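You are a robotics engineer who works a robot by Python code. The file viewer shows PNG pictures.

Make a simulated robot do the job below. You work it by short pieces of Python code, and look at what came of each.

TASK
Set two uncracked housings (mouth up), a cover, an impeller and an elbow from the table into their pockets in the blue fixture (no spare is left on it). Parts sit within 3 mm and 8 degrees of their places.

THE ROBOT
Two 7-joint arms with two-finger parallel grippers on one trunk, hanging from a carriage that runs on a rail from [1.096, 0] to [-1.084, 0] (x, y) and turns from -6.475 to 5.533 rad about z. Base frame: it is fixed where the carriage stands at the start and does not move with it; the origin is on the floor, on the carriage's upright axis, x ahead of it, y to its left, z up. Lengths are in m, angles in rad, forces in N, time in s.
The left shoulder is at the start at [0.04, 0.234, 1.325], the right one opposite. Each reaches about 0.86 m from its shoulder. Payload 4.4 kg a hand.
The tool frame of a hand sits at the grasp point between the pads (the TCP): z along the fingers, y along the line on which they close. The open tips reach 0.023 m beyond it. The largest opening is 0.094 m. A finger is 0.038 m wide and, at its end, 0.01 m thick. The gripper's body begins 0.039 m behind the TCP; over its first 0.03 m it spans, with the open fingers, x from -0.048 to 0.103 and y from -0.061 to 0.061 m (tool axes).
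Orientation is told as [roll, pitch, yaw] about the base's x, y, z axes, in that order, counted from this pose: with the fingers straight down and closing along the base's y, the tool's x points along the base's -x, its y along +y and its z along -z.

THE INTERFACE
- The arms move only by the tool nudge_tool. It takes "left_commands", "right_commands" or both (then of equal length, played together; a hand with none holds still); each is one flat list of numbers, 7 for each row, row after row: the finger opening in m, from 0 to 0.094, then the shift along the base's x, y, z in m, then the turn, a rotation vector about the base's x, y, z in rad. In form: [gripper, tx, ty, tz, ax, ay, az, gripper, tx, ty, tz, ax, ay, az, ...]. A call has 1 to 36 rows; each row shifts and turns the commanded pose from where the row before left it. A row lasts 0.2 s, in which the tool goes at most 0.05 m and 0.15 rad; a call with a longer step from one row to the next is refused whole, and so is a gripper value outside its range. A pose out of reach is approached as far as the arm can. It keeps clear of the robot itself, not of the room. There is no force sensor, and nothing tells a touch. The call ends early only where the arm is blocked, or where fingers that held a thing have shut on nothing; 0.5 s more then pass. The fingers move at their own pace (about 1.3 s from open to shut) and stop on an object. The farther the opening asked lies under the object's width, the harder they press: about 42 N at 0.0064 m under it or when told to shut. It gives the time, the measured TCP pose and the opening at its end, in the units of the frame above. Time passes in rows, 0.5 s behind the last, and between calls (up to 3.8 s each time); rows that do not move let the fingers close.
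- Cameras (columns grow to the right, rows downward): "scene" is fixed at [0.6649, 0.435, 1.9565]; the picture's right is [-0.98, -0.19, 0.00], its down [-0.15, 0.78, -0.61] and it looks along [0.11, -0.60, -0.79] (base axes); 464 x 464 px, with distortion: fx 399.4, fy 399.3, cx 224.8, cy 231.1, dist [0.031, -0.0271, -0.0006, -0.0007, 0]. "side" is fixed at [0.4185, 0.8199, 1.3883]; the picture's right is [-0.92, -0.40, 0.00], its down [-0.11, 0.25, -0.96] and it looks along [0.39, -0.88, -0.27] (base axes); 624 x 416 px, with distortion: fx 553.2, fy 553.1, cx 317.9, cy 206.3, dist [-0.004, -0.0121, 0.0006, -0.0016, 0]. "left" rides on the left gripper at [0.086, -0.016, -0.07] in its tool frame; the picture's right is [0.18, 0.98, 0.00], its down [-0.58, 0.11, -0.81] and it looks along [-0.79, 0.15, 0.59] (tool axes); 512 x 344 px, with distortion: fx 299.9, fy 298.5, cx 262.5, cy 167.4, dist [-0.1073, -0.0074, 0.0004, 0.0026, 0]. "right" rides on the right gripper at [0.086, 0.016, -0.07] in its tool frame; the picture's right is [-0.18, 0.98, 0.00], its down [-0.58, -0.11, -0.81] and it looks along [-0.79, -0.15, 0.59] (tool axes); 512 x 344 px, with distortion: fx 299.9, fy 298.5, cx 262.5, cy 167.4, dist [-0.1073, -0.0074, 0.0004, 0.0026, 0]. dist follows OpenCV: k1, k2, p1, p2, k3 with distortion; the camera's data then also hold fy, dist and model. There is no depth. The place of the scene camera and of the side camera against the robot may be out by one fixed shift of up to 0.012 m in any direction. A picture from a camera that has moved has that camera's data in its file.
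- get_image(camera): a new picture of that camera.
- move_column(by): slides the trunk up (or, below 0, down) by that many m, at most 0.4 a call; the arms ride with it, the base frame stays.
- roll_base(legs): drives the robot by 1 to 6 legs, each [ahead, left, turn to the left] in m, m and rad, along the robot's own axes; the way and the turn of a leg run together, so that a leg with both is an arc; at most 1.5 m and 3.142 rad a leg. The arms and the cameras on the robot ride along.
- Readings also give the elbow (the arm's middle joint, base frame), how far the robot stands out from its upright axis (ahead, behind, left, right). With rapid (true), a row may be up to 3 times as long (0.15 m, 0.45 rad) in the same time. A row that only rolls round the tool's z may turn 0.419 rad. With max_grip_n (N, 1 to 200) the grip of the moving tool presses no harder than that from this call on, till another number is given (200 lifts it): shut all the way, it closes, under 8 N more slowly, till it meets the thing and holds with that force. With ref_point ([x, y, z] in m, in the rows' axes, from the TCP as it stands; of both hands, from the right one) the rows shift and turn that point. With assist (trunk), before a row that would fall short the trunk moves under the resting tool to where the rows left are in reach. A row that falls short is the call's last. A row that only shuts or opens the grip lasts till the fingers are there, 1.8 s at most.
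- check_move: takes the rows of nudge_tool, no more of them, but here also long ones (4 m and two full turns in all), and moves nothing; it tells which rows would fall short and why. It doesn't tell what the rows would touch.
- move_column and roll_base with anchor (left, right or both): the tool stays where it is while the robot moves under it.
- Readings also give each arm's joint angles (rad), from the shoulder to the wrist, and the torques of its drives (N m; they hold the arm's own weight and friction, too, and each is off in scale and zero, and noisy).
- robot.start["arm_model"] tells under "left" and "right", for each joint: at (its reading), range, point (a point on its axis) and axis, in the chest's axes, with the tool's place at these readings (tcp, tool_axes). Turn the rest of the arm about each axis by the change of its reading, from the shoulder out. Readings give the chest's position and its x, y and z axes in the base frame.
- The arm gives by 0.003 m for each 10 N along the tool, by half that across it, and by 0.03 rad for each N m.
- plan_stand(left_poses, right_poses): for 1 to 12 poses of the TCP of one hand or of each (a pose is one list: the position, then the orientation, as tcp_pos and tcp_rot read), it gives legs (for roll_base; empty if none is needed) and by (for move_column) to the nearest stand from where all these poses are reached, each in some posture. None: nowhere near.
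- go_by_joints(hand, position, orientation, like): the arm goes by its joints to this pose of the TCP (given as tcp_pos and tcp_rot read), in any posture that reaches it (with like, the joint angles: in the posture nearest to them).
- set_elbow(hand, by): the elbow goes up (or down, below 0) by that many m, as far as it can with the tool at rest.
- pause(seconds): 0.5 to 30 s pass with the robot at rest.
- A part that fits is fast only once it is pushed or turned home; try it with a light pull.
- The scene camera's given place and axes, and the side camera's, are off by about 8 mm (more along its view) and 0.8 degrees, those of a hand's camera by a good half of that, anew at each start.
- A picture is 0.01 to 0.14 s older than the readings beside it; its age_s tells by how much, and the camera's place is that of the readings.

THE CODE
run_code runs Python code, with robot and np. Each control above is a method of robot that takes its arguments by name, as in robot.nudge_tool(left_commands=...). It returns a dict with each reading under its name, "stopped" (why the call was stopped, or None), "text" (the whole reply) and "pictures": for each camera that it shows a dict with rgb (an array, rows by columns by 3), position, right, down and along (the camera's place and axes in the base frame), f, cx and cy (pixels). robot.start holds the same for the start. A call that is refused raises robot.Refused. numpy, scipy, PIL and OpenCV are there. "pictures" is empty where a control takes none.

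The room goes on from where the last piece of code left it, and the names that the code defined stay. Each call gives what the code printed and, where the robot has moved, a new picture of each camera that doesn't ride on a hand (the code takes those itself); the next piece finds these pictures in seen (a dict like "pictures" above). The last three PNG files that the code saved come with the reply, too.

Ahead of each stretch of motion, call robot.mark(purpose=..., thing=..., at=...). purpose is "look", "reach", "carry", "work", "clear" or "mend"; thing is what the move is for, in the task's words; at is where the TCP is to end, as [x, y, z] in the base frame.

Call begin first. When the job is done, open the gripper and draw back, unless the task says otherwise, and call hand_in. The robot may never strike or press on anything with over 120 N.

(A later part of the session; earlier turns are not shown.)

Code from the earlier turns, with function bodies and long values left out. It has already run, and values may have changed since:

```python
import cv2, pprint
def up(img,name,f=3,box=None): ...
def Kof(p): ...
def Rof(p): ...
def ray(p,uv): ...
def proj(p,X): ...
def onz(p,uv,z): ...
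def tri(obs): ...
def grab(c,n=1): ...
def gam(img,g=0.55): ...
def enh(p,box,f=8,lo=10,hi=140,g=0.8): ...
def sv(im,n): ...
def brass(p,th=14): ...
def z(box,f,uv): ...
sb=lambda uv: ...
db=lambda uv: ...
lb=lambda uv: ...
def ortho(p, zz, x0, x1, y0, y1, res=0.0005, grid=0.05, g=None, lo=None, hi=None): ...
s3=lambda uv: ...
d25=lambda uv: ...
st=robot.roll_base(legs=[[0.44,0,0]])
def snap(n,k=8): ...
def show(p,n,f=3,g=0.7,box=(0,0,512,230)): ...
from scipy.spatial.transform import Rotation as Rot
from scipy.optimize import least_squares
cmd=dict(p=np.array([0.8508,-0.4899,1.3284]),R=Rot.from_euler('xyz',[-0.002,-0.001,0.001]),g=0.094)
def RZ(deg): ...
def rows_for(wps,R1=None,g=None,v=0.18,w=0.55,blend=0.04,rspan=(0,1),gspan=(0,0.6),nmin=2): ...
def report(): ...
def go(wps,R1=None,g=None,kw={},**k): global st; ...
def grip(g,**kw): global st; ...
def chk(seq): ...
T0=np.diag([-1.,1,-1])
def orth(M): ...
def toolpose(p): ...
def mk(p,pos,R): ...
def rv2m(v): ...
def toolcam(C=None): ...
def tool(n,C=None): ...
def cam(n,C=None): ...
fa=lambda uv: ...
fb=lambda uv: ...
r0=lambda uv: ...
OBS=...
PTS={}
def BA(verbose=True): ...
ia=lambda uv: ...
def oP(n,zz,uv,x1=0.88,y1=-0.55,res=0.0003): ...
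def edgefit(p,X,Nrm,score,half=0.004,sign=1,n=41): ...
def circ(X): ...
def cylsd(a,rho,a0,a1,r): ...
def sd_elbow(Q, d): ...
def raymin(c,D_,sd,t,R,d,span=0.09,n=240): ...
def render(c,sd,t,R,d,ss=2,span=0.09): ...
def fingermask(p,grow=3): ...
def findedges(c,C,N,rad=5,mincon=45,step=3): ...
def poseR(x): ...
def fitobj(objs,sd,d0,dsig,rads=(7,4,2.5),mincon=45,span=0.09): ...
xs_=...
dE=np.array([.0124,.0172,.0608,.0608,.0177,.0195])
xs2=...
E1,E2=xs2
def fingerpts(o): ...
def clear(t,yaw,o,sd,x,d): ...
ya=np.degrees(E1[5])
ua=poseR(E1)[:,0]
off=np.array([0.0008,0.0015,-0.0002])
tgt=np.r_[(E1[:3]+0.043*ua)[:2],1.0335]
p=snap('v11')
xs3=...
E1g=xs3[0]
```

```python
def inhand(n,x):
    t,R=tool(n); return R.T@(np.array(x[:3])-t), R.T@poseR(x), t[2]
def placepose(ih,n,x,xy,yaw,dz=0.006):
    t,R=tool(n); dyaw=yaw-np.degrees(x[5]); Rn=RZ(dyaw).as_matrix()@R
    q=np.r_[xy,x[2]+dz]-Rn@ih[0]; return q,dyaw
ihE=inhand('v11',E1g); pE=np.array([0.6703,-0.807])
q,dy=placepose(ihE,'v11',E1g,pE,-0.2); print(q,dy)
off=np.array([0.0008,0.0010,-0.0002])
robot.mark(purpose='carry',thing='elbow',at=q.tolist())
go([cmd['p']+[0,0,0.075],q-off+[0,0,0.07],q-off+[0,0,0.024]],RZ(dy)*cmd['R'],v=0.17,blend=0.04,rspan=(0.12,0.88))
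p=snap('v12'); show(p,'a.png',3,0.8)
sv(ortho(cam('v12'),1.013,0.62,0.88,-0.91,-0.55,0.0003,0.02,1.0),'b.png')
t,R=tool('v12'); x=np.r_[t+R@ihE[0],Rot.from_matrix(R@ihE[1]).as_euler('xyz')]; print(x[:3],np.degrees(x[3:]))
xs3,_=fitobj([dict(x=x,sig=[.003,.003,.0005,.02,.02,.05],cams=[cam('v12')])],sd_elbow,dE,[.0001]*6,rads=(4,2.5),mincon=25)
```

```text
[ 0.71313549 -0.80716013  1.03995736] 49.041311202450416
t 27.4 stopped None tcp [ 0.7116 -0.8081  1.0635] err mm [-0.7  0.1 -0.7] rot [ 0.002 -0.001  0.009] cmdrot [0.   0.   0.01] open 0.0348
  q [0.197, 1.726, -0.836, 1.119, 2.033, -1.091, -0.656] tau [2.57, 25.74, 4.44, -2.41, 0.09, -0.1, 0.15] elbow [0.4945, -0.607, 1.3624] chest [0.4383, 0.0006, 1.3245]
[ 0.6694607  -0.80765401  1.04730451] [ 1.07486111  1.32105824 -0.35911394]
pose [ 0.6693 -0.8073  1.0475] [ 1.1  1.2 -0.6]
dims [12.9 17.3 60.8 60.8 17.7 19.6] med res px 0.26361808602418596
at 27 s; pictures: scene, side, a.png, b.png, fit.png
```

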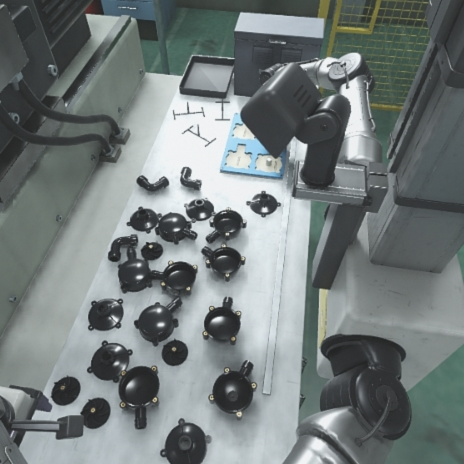

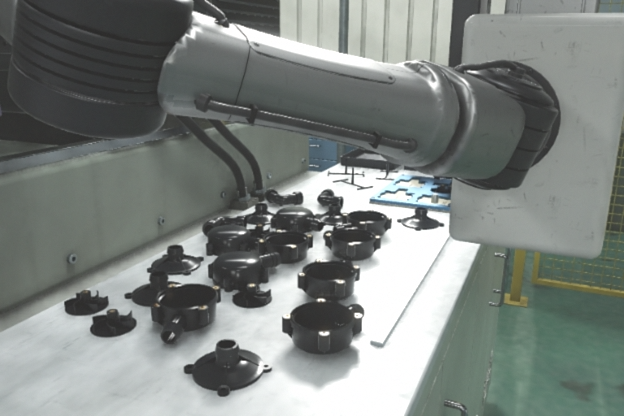

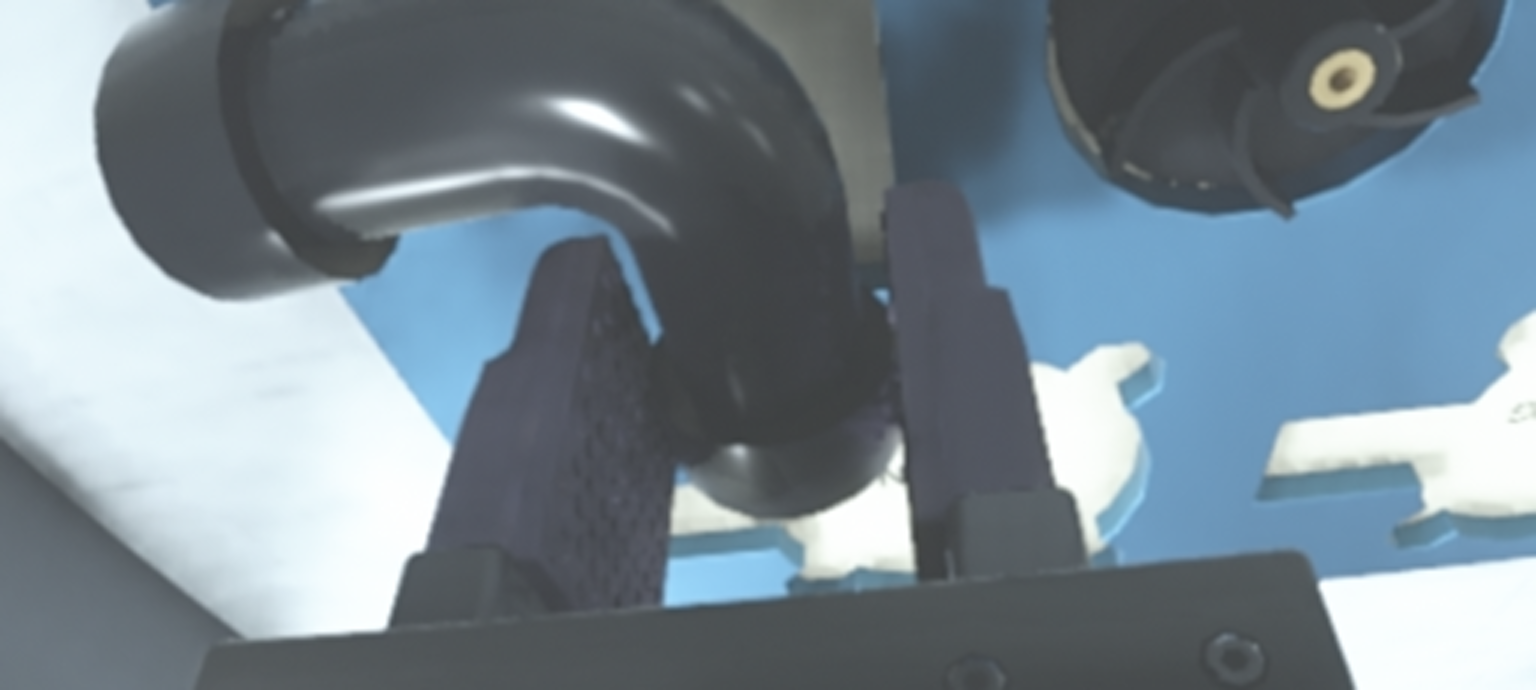

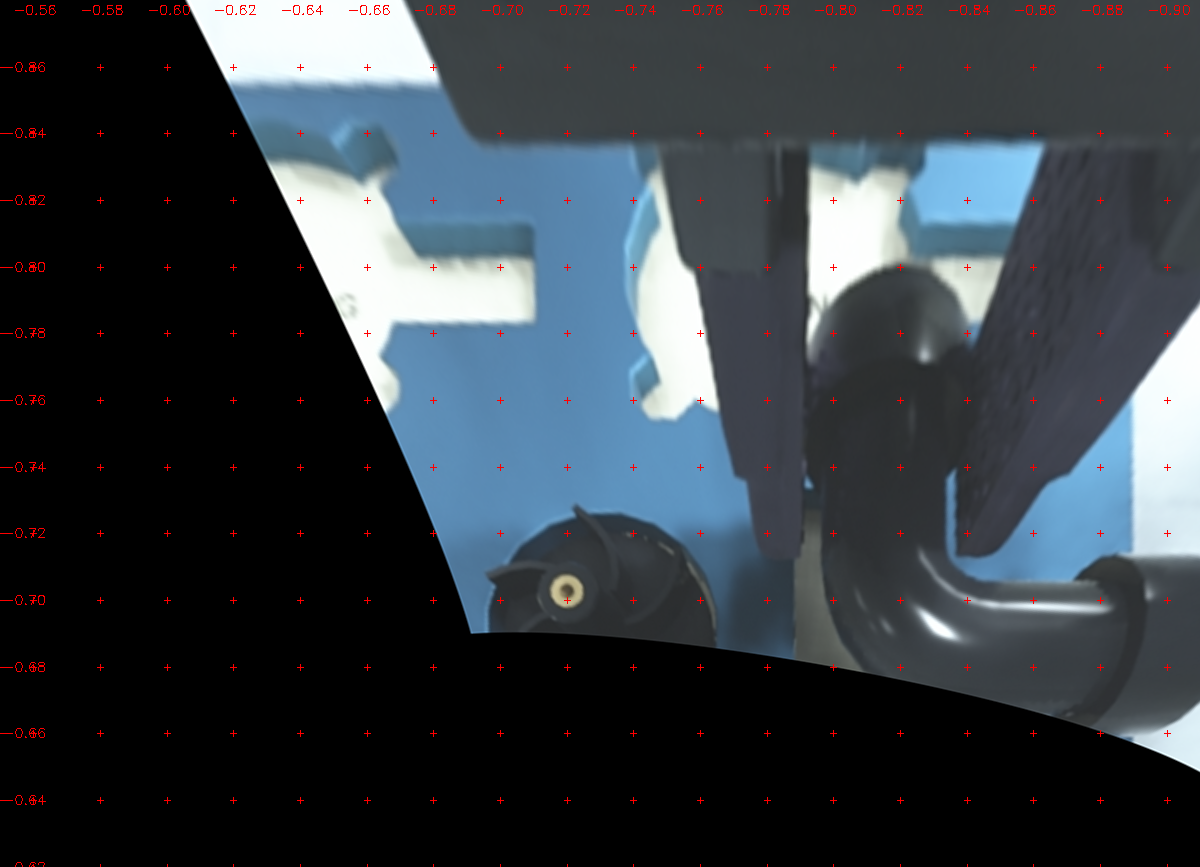

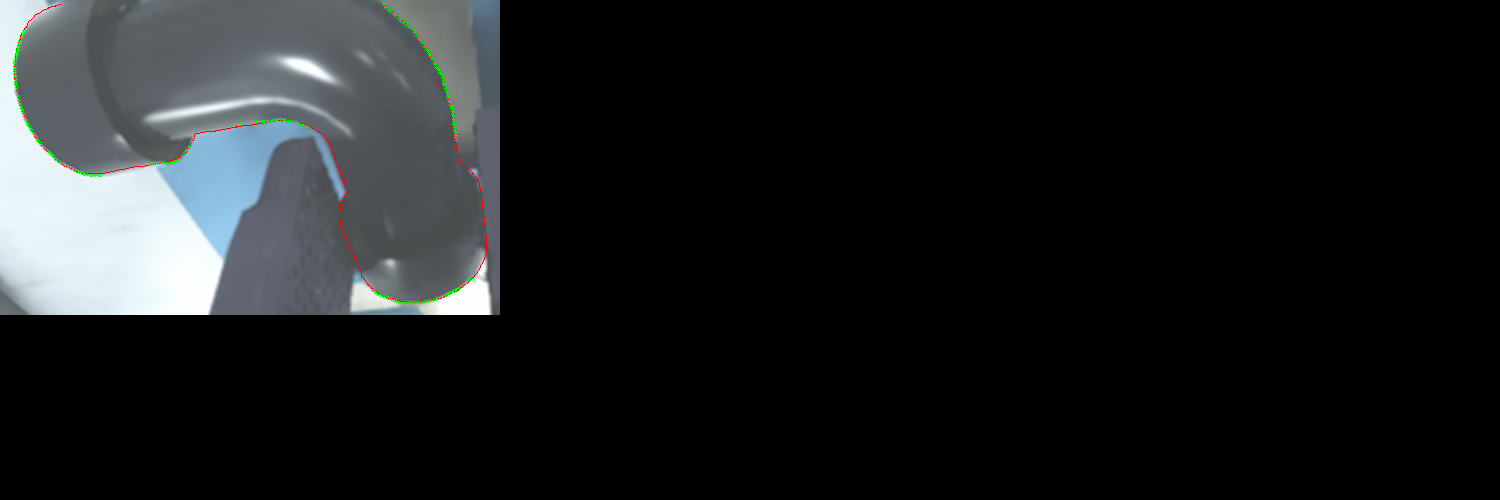

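```python
tgt=cmd['p']+[0.0008,0.0,-0.024]
robot.mark(purpose='carry',thing='elbow',at=tgt.tolist())
go([tgt+[0,0,0.014],tgt],v=0.03,blend=0.005)
p=snap('v13'); show(p,'a.png',3,0.8)
t,R=tool('v13'); x=np.r_[t+R@ihE[0],Rot.from_matrix(R@ihE[1]).as_euler('xyz')]; print(x[:3],np.degrees(x[3:]))
xs3,_=fitobj([dict(x=x,sig=[.003,.003,.0005,.02,.02,.05],cams=[cam('v13')])],sd_elbow,dE,[.0001]*6,rads=(4,2.5),mincon=25)
```

```text
t 29.1 stopped None tcp [ 0.7133 -0.8073  1.0407] err mm [0.2 0.9 0.5] rot [0.002 0.    0.007] cmdrot [0.   0.   0.01] open 0.0348
  q [0.192, 1.679, -0.831, 1.089, 2.004, -1.075, -0.654] tau [2.55, 25.76, 4.51, -2.49, 0.13, -0.15, 0.02] elbow [0.497, -0.6078, 1.3473] chest [0.4383, 0.0005, 1.3245]
[ 0.67119839 -0.80759479  1.02394571] [ 1.08342221  1.32031596 -0.41192091]
pose [ 0.6716 -0.8074  1.0241] [ 1.2  1.3 -0.9]
dims [12.7 17.2 60.8 60.8 17.7 19.5] med res px 0.2289769405821641
at 29 s; pictures: scene, side, a.png, fit.png
```

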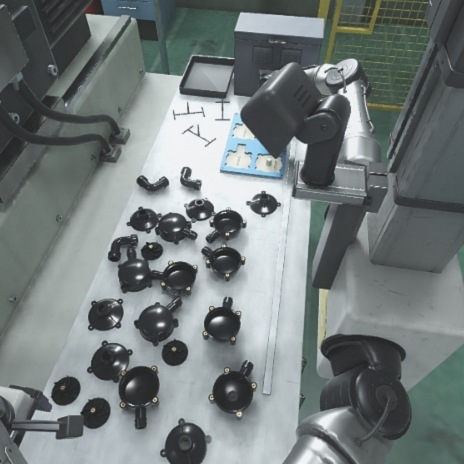

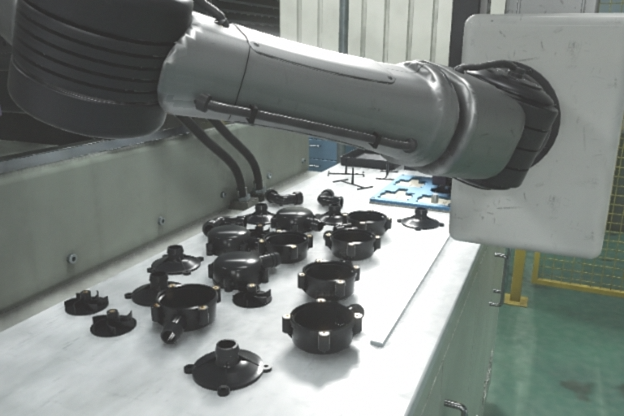

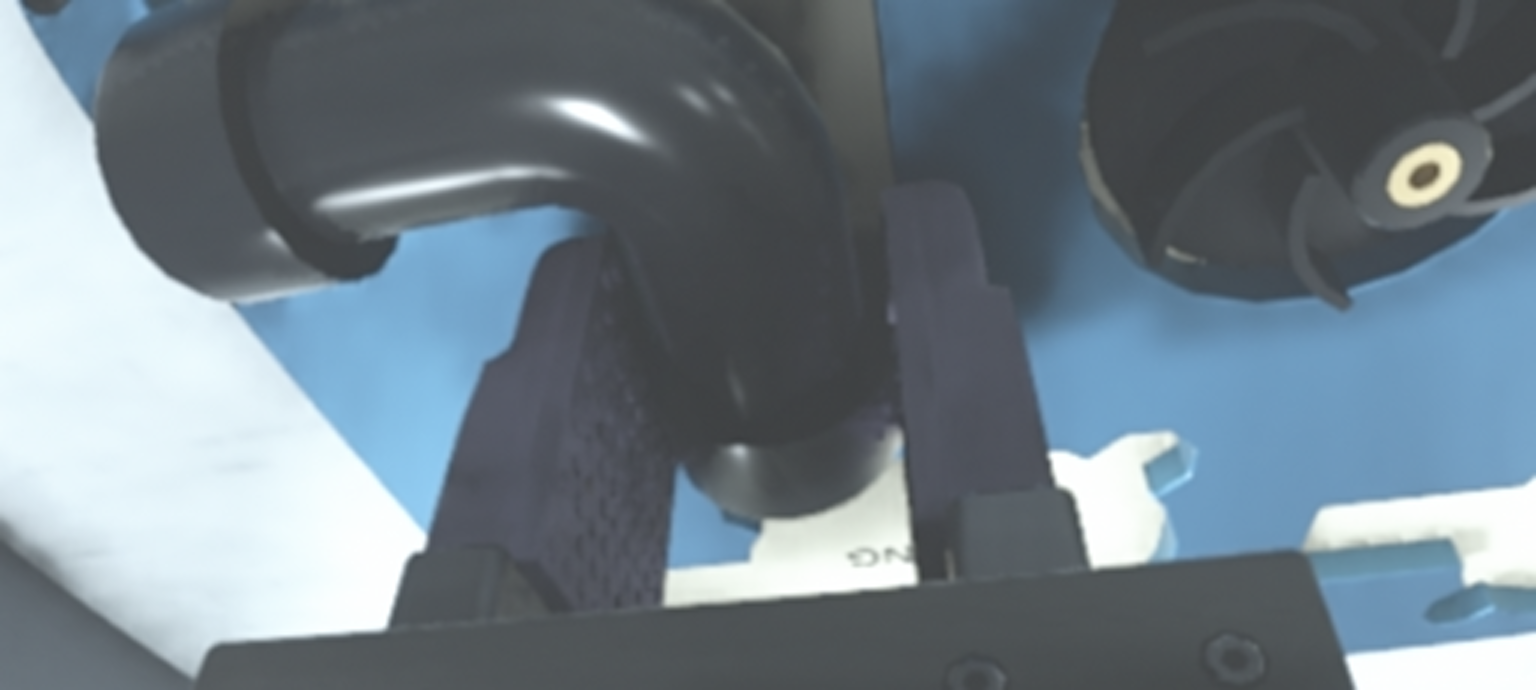

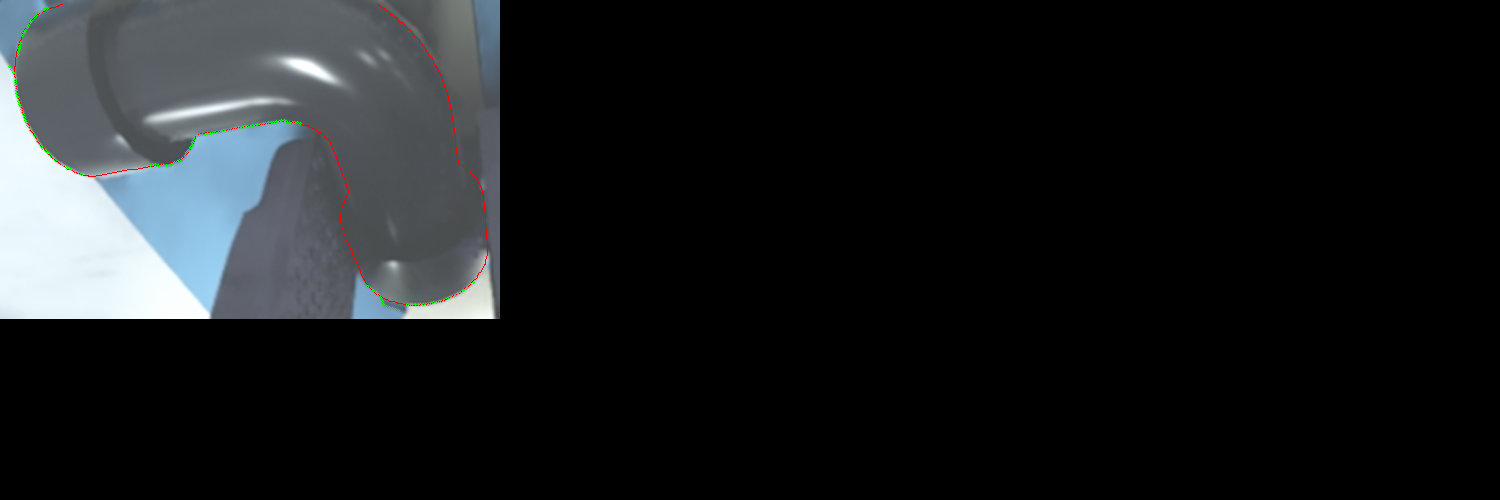

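```python
robot.mark(purpose='clear',thing='elbow',at=(cmd['p']+[0,0,0.07]).tolist())
grip(0.054)
p=snap('v14'); show(p,'a.png',3,0.8)
xs3,_=fitobj([dict(x=x,sig=[.003,.003,.0005,.02,.02,.05],cams=[cam('v14')])],sd_elbow,dE,[.0001]*6,rads=(4,2.5),mincon=25)
def sd_cover(Q,d):
    R_,h0,hc,rn,H,rl,rlug,hl=d; x=Q[...,0];y=Q[...,1];zz=Q[...,2]; r=np.hypot(x,y)
    nrm=np.hypot(hc-h0,R_-rn); cone=((r-R_)*(hc-h0)+(zz-h0)*(R_-rn))/nrm
    s=np.maximum(cylsd(zz,r,0,hc,R_),cone); s=np.minimum(s,cylsd(zz,r,0,H,rn))
    a=np.maximum(abs(x),abs(y)); b=np.minimum(abs(x),abs(y))
    return np.minimum(s,cylsd(zz,np.hypot(a-rl,b),0,hl,rlug))
sgc=[.01,.01,.001,.002,.002,.3]
cc=(PTS['lugA']+PTS['lugB'])/2; dd=PTS['lugB']-PTS['lugA']; cc=cc[:2]+np.array([dd[1],-dd[0]])/2; yy=np.arctan2(*(PTS['lugA'][:2]-cc)[::-1])
xc,dC=fitobj([dict(x=[0.6835,-0.441,1.0,0,0,np.radians(7)],sig=sgc,cams=[cam('v0'),cam('S'),cam('D')]),dict(x=[*cc,1.0,0,0,yy],sig=sgc,cams=[cam('v1'),cam('v2'),cam('v4')])],sd_cover,[.044,.003,.02,.013,.038,.049,.0055,.004],[.002,.001,.003,.002,.004,.002,.001,.001],rads=(7,4,2.5),mincon=30,span=0.075)
```

```text
t 29.9 stopped None tcp [ 0.7124 -0.8078  1.0404] err mm [-0.7  0.4  0.2] rot [0.002 0.    0.009] cmdrot [0.   0.   0.01] open 0.0539
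  q [0.19, 1.677, -0.831, 1.087, 2.004, -1.075, -0.656] tau [3.29, 25.67, 3.97, -3.2, 0.15, -0.19, 0.02] elbow [0.497, -0.6078, 1.3473] chest [0.4383, 0.0005, 1.3245]
pose [ 0.6709 -0.8072  1.0245] [ 1.2  1.6 -1.2]
dims [12.6 17.3 60.8 60.8 17.7 19.5] med res px 0.29589325252058857
pose [ 0.6885 -0.4406  0.998 ] [0.  0.  6.6]
pose [ 1.0479 -0.3098  0.999 ] [-1.00e-01  7.00e-01 -1.49e+02]
dims [45.5  4.6 17.5 14.5 37.2 48.7  7.3  5.2] med res px 0.14126433216651973
at 30 s; pictures: scene, side, a.png, fit.png
```

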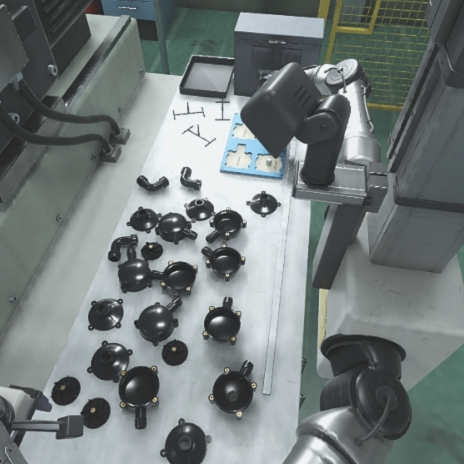

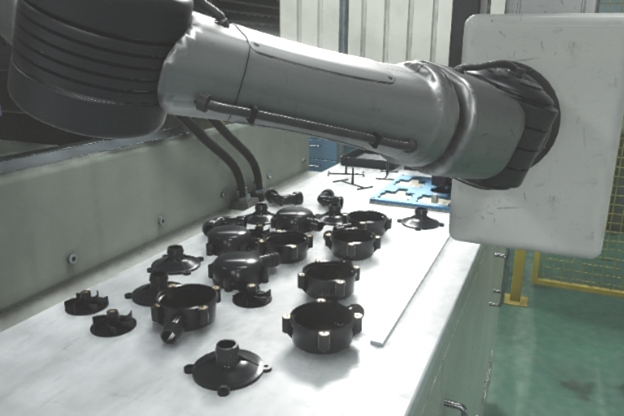

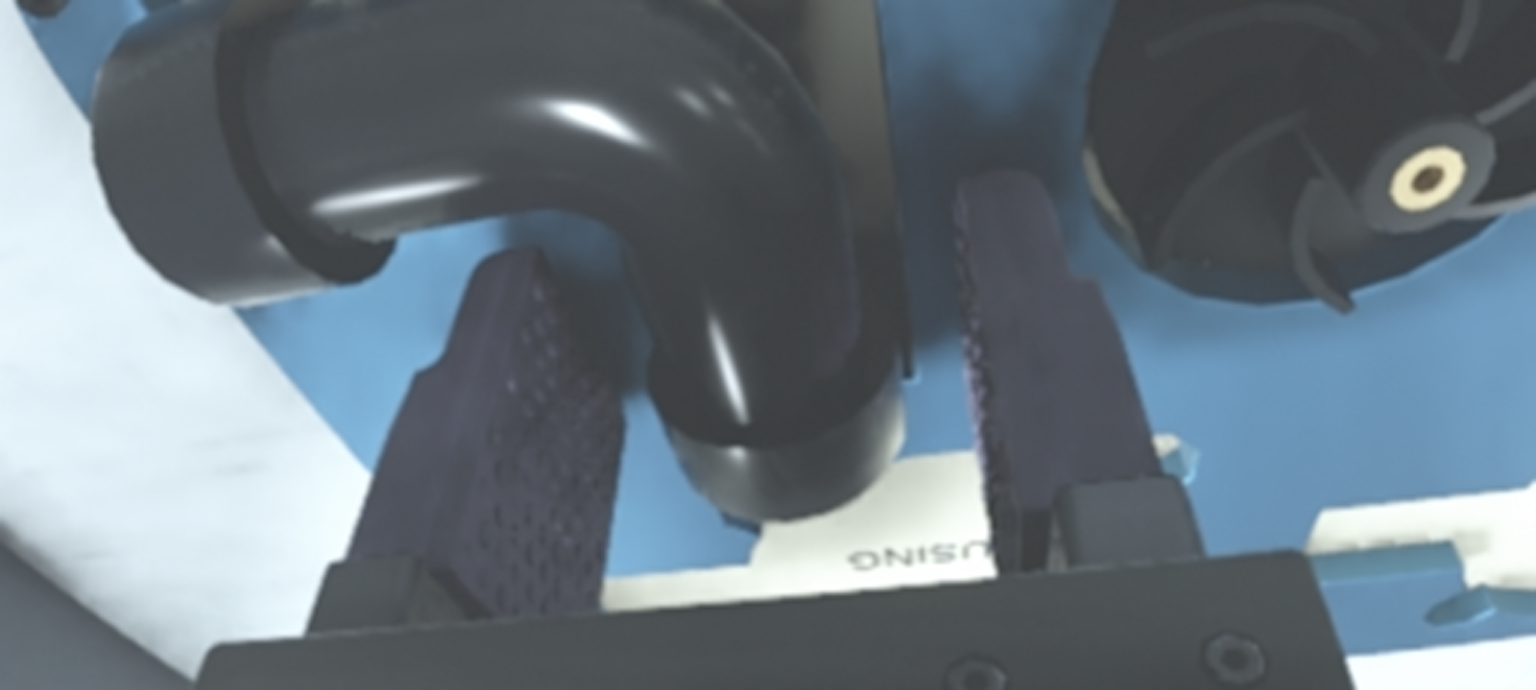

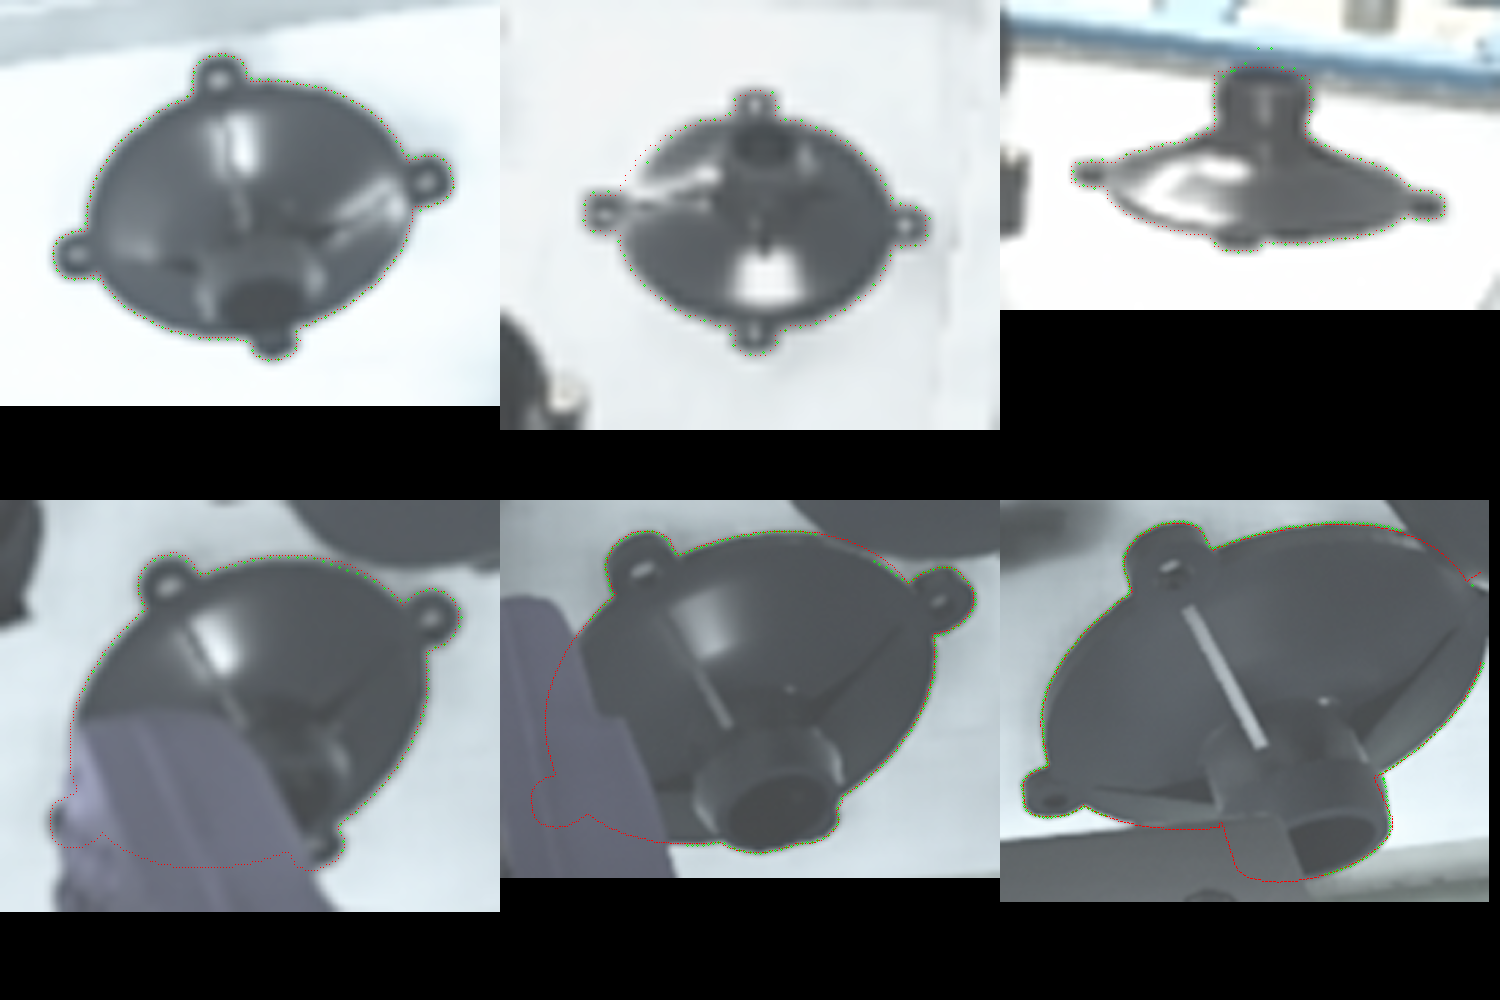

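```python
AM=robot.start['arm_model']['right']; A_at=np.array(AM['at']); A_p=np.array(AM['point']); A_a=np.array(AM['axis']); A_r=np.array(AM['range'])
def fk(q):
    R=np.eye(3);t=np.zeros(3);pts=[]
    for i in range(7):
        pts.append(R@A_p[i]+t); Ri=rv2m(A_a[i]/np.linalg.norm(A_a[i])*(q[i]-A_at[i])); t=R@(A_p[i]-Ri@A_p[i])+t; R=R@Ri
    return R@np.array(AM['tcp'])+t, R@np.array(AM['tool_axes']).T, np.array(pts)
ch=np.array(st['chest position']); qn=np.array(st['right_joint angles']); print(fk(qn)[0]+ch)
def ik(p,yaw,q0,ch=ch,m=0.03):
    Rt=RZ(yaw).as_matrix()@T0
    def r(q):
        t,R,_=fk(q); return np.r_[(t+ch-p)*10,Rot.from_matrix(R@Rt.T).as_rotvec()*3,(q-q0)*0.003]
    so=least_squares(r,np.clip(q0,A_r[:,0]+m+1e-3,A_r[:,1]-m-1e-3),bounds=(A_r[:,0]+m,A_r[:,1]-m)); return so.x,np.linalg.norm(so.fun[:3])/10
hb=lambda uv:z((130,160),10,uv)
HB=dict(H4=[hb(u) for u in[(985,497),(1140,618),(972,742),(818,607)]],H3=[hb(u) for u in[(938,857),(1130,990),(973,1151),(778,1015)]],H5=[hb(u) for u in[(407,1028),(650,1072),(583,1287),(331,1241)]])
HC={k:onz(cam('S'),v,1.0365) for k,v in HB.items()}
HC['H2']=np.array([PTS['h2'+k] for k in'abcd']); HC['H1']=np.array([PTS['h1'+k] for k in'abcd'])
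HP={}
for k,y0 in dict(H4=55,H3=-20,H5=0,H2=-90,H1=-110).items():
    X=HC[k]; c=X.mean(0); a=np.arctan2(X[:,1]-c[1],X[:,0]-c[0]); yw=np.degrees(np.angle(np.exp(4j*(a-np.radians(y0+45))).sum())/4)+y0
    HP[k]=(c,yw); print(k,c.round(4),round(yw,1),np.linalg.norm(X-c,axis=1).round(4))
    for dz in[0,-0.05,-0.1]:
        q,e=ik(np.r_[c[:2],1.037],yw,np.array([-0.85,2.07,0.145,1.8,1.8,-0.78,1.23-np.radians(yw+48)]),ch+[0,0,dz]); print('   dz',dz,q.round(2),round(e,4))
    q,e=ik(np.r_[c[:2],1.037],yw,np.array([1.9,0.8,-2.3,1.8,1.8,-0.78,1.23-np.radians(yw+48)])); print('   other',q.round(2),round(e,4))
    q,e=ik(np.r_[c[:2],1.037],yw,np.array([1.3,0.8,-1.3,1.8,1.8,-1.2,1.23-np.radians(yw+48)])); print('   other',q.round(2),round(e,4),(fk(q)[2][3]+ch).round(3))
```

```text
[ 0.71108191 -0.80792734  1.03892295]
H4 [ 0.7844 -0.3188  1.0365] 52.5 [0.047  0.0485 0.0486 0.0485]
   dz 0 [-0.99  2.18  0.37  2.31  1.31 -0.84  0.34] 0.0
   dz -0.05 [-0.78  2.21  0.29  2.36  1.48 -0.85  0.25] 0.0
   dz -0.1 [-0.58  2.26  0.21  2.39  1.67 -0.85  0.14] 0.0
   other [ 1.94  1.14 -2.46  2.31  1.29 -1.07  0.26] 0.0
   other [ 1.11  1.28 -1.49  2.31  1.23 -1.4   0.15] 0.0 [ 0.604 -0.583  1.265]
H3 [ 0.7671 -0.1796  1.0365] -29.7 [0.0501 0.0492 0.0492 0.0494]
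   dz 0 [-1.12  2.54  0.59  2.41  1.27 -0.81  2.25] 0.0191
   dz -0.05 [-1.06  2.54  0.68  2.44  1.41 -0.89  2.22] 0.0
   dz -0.1 [-0.89  2.54  0.68  2.47  1.61 -0.88  2.11] 0.0
   other [ 1.75  0.73 -2.25  2.39  1.23 -1.09  2.21] 0.0
   other [ 1.1   0.88 -1.51  2.39  1.15 -1.58  2.01] 0.0 [ 0.714 -0.502  1.208]
H5 [ 0.8817 -0.1085  1.0365] -1.9 [0.0492 0.0492 0.049  0.0493]
   dz 0 [-1.12  2.54  0.74  2.15  1.59 -0.81  1.42] 0.077
   dz -0.05 [-1.12  2.54  0.86  2.13  1.66 -0.94  1.4 ] 0.0519
   dz -0.1 [-1.12  2.54  0.98  2.11  1.74 -1.07  1.39] 0.0319
   other [ 1.86  0.39 -2.33  1.97  1.59 -0.88  1.5 ] 0.0
   other [ 1.26  0.6  -1.56  1.97  1.27 -1.52  1.41] 0.0 [ 0.789 -0.421  1.225]
H2 [0.7422 0.0084 1.0364] -91.5 [0.0497 0.0488 0.0489 0.0488]
   dz 0 [-1.12  2.54  0.85  2.34  1.73 -0.79  2.97] 0.1519
   dz -0.05 [-1.12  2.54  0.97  2.33  1.8  -0.89  2.97] 0.1304
   dz -0.1 [-1.12  2.54  1.09  2.31  1.87 -1.    2.97] 0.1134
   other [ 2.3  -0.37 -2.54  2.14  2.41 -0.26  2.97] 0.0269
   other [ 0.62  0.27 -1.12  2.15  0.79 -1.98  2.97] 0.0356 [ 0.705 -0.305  1.033]
H1 [0.689  0.1655 1.0362] -109.7 [0.0487 0.0498 0.049  0.0499]
   dz 0 [-1.12  2.54  0.9   2.32  2.04 -0.64  2.97] 0.2746
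   dz -0.05 [-1.12  2.54  0.99  2.31  2.08 -0.71  2.97] 0.2554
   dz -0.1 [-1.12  2.54  1.09  2.29  2.12 -0.79  2.97] 0.24
   other [ 2.2  -0.37 -2.38  1.94  2.75 -0.36  2.97] 0.0744
   other [-0.05 -0.37 -0.97  1.91 -0.3  -1.98  2.74] 0.0535 [ 0.479 -0.074  0.984]
at 30 s; pictures: none, as the robot has not moved
```

```python
C1=xc[0]
chk([(cmd['p']+[0,0,0.09],0),((0.668,-0.50,1.15),45),((0.6885,-0.4406,1.044),45),((0.6885,-0.4406,1.1),45),((0.692,-0.625,1.1),-6.6),((0.692,-0.625,1.05),-6.6)])
robot.mark(purpose='reach',thing='cover',at=[0.6885,-0.4406,1.044])
go([cmd['p']+[0,0,0.095],(0.668,-0.50,1.15)],RZ(45),g=0.07,v=0.18,blend=0.055,rspan=(0.12,1),gspan=(0.1,1))
p=snap('v15'); show(p,'a.png',3,0.7)
xc,dC=fitobj([dict(x=C1,sig=[.003,.003,.002,.002,.002,.05],cams=[cam('v15'),cam('v0'),cam('S')])],sd_cover,dC,[.0005]*8,rads=(6,4,2.5),mincon=30,span=0.075)
```

```text
every row is in reach
t 33.0 stopped None tcp [ 0.6676 -0.4999  1.1505] err mm [-0.4  0.1  0.5] rot [-0.001  0.004  0.782] cmdrot [0.    0.    0.785] open 0.0702
  q [0.253, 2.274, -0.878, 2.368, 1.782, -0.749, -0.482] tau [0.95, 14.61, 3.32, -0.88, 0.21, -0.24, 0.11] elbow [0.4405, -0.5363, 1.5437] chest [0.4383, 0.0005, 1.3241]
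pose [ 0.6866 -0.4406  0.9993] [0.  0.9 6.6]
dims [45.4  4.1 17.4 14.6 37.2 48.6  7.2  5.5] med res px 0.21448620395472304
at 33 s; pictures: scene, side, a.png, fit.png
```

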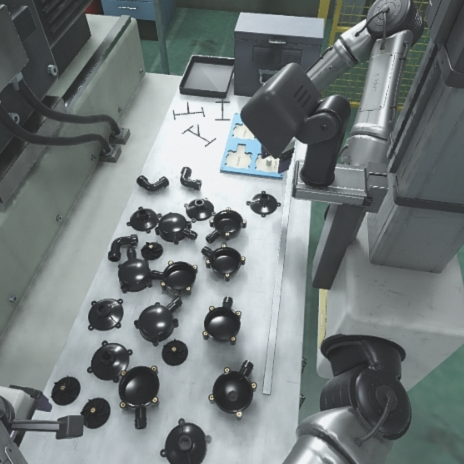

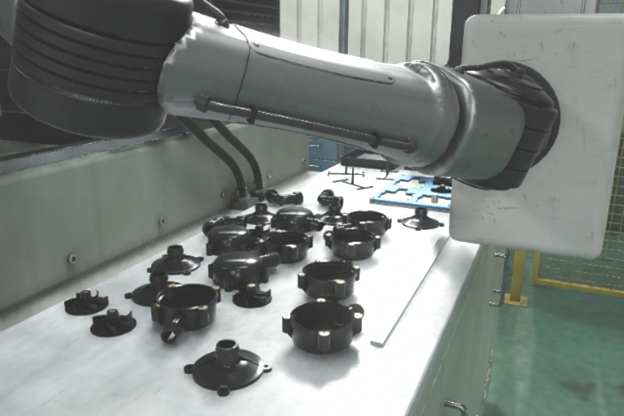

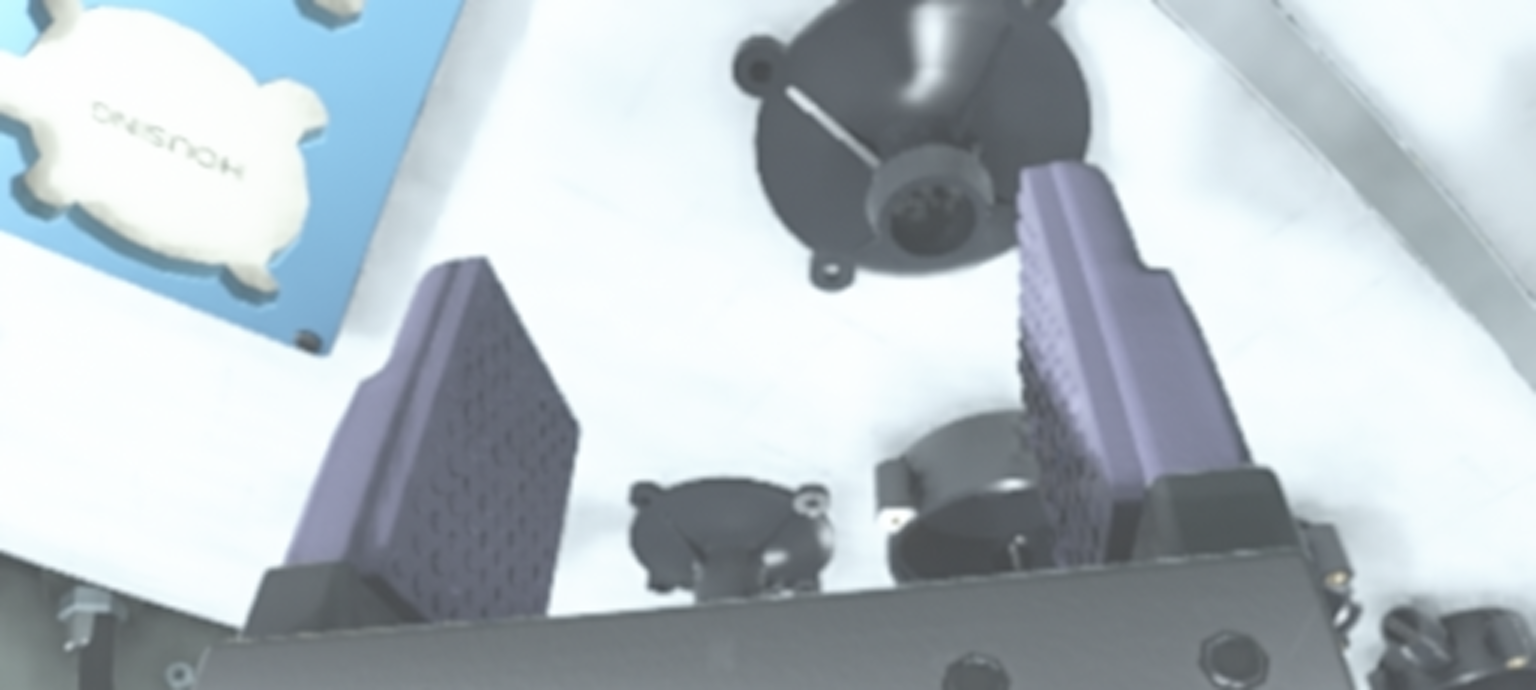

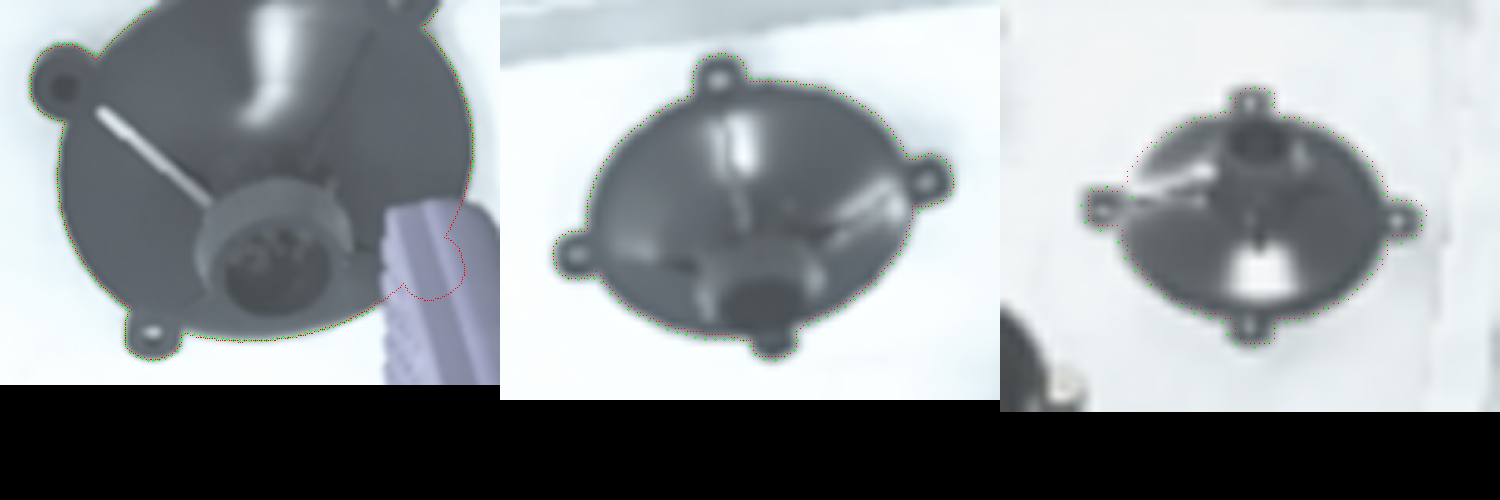

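```python
C1=xc[0].copy(); C1[3:5]=0
off=tool('v15')[0]-cmd['p']; print(off); off=off*0.5+np.array([0.0002,0.0005,0.0002])*0.5
tgt=np.r_[C1[:2],1.044]
robot.mark(purpose='reach',thing='cover',at=tgt.tolist())
go([tgt-off+[0,0,0.04],tgt-off],g=0.05,v=0.09,blend=0.025)
p=snap('v16'); show(p,'a.png',3,0.7); print(tool('v16')[0]-tgt)
xc,_=fitobj([dict(x=C1,sig=[.003,.003,.001,.002,.002,.05],cams=[cam('v16')])],sd_cover,dC,[.0003]*8,rads=(6,4,2.5),mincon=30,span=0.075)
```

```text
[-0.00035525  0.00092509 -0.00056407]
t 35.4 stopped None tcp [ 0.6862 -0.4403  1.0449] err mm [-0.5  1.   0.7] rot [-0.001  0.006  0.782] cmdrot [0.    0.    0.785] open 0.0499
  q [-0.028, 1.918, -0.693, 2.398, 1.257, -0.84, 0.047] tau [2.49, 15.48, 3.44, 2.5, 0.02, -0.27, 0.11] elbow [0.5063, -0.5926, 1.4354] chest [0.4383, 0.0005, 1.3241]
[ 0.0004662  -0.00014418  0.00042709]
pose [ 0.6871 -0.4399  0.9996] [-0.   0.3  5.9]
dims [45.5  4.3 17.4 14.1 36.6 48.6  7.4  5.4] med res px 0.14315615258513562
at 35 s; pictures: scene, side, a.png, fit.png
```

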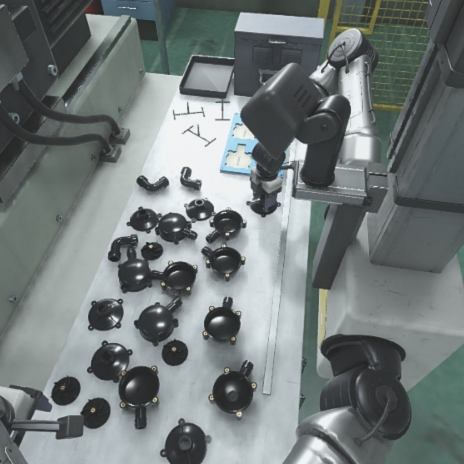

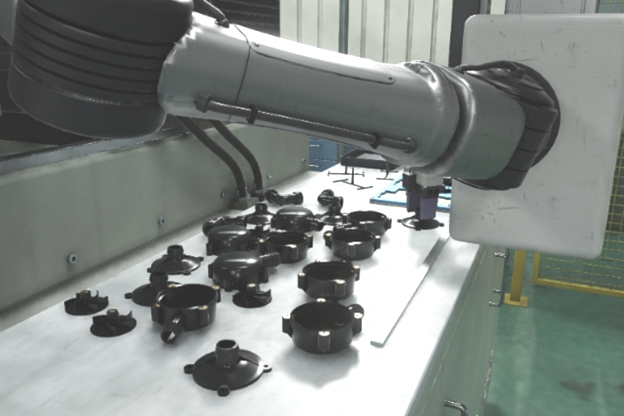

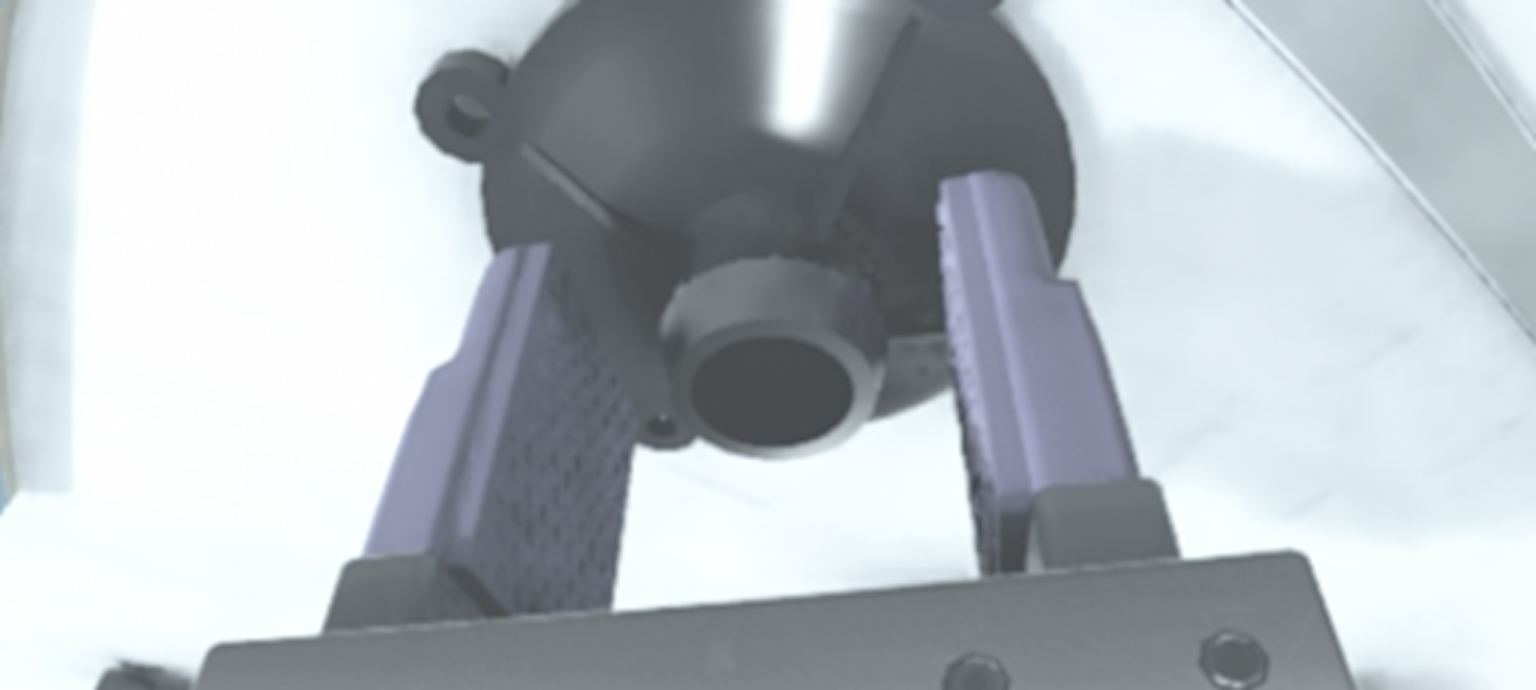

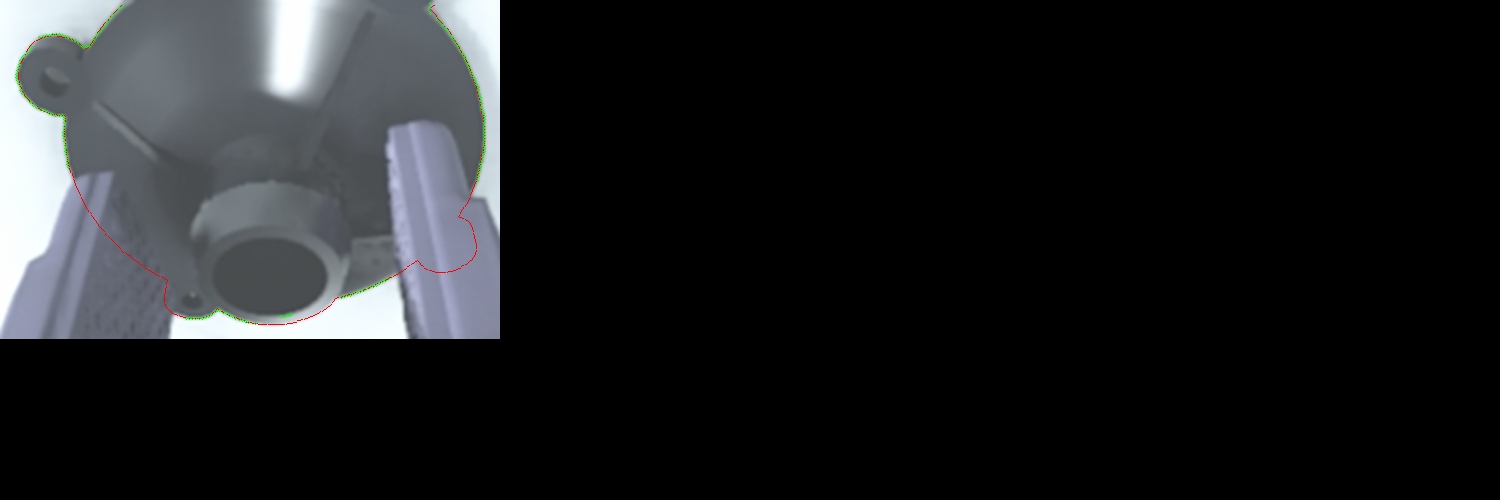

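```python
grip(0.0,max_grip_n=28)
p=snap('v17'); show(p,'a.png',3,0.7)
xc,_=fitobj([dict(x=xc[0],sig=[.003,.003,.0005,.01,.01,.05],cams=[cam('v17')])],sd_cover,dC,[.0003]*8,rads=(5,2.5),mincon=30,span=0.075)
C1g=xc[0]
def outl(im,c,R_,x1,y1,res,spout=False):
    P2=lambda x,y:(int(round((y1-y)/res*16)),int(round((x1-x)/res*16)))
    for a in np.arange(0,360,4):
        if abs((a%90)-45)>11: cv2.circle(im,P2(c[0]+R_*np.cos(np.radians(a)),c[1]+R_*np.sin(np.radians(a))),8,(255,0,0),-1,8,4)
    for a in(45,135,225,315):
        for b in np.arange(a-90,a+91,22.5): cv2.circle(im,P2(c[0]+.0488*np.cos(np.radians(a))+.0092*np.cos(np.radians(b)),c[1]+.0488*np.sin(np.radians(a))+.0092*np.sin(np.radians(b))),8,(255,0,0),-1,8,4)
    return im
pC=np.array([0.6920,-0.6250])
sv(np.hstack([outl(ortho(cam(n),1.013,0.632,0.752,-0.685,-0.565,0.00024,0,1.0),pC,0.0475,0.752,-0.565,0.00024) for n in['v0','v5','v9']]),'b.png')
```

```text
t 36.8 stopped None tcp [ 0.6873 -0.4407  1.0442] err mm [0.6 0.6 0. ] rot [-0.001  0.004  0.782] cmdrot [0.    0.    0.785] open 0.029
  q [-0.028, 1.92, -0.696, 2.398, 1.255, -0.834, 0.047] tau [2.74, 16.53, 3.42, 2.04, 0.11, -0.1, 0.07] elbow [0.5063, -0.5926, 1.4354] chest [0.4383, 0.0006, 1.3241]
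pose [ 0.6877 -0.4407  0.9994] [-0.1  0.3  6.3]
dims [45.4  5.  17.4 14.4 36.9 48.6  7.6  5.2] med res px 0.12438579810609043
at 37 s; pictures: scene, side, a.png, fit.png, b.png
```

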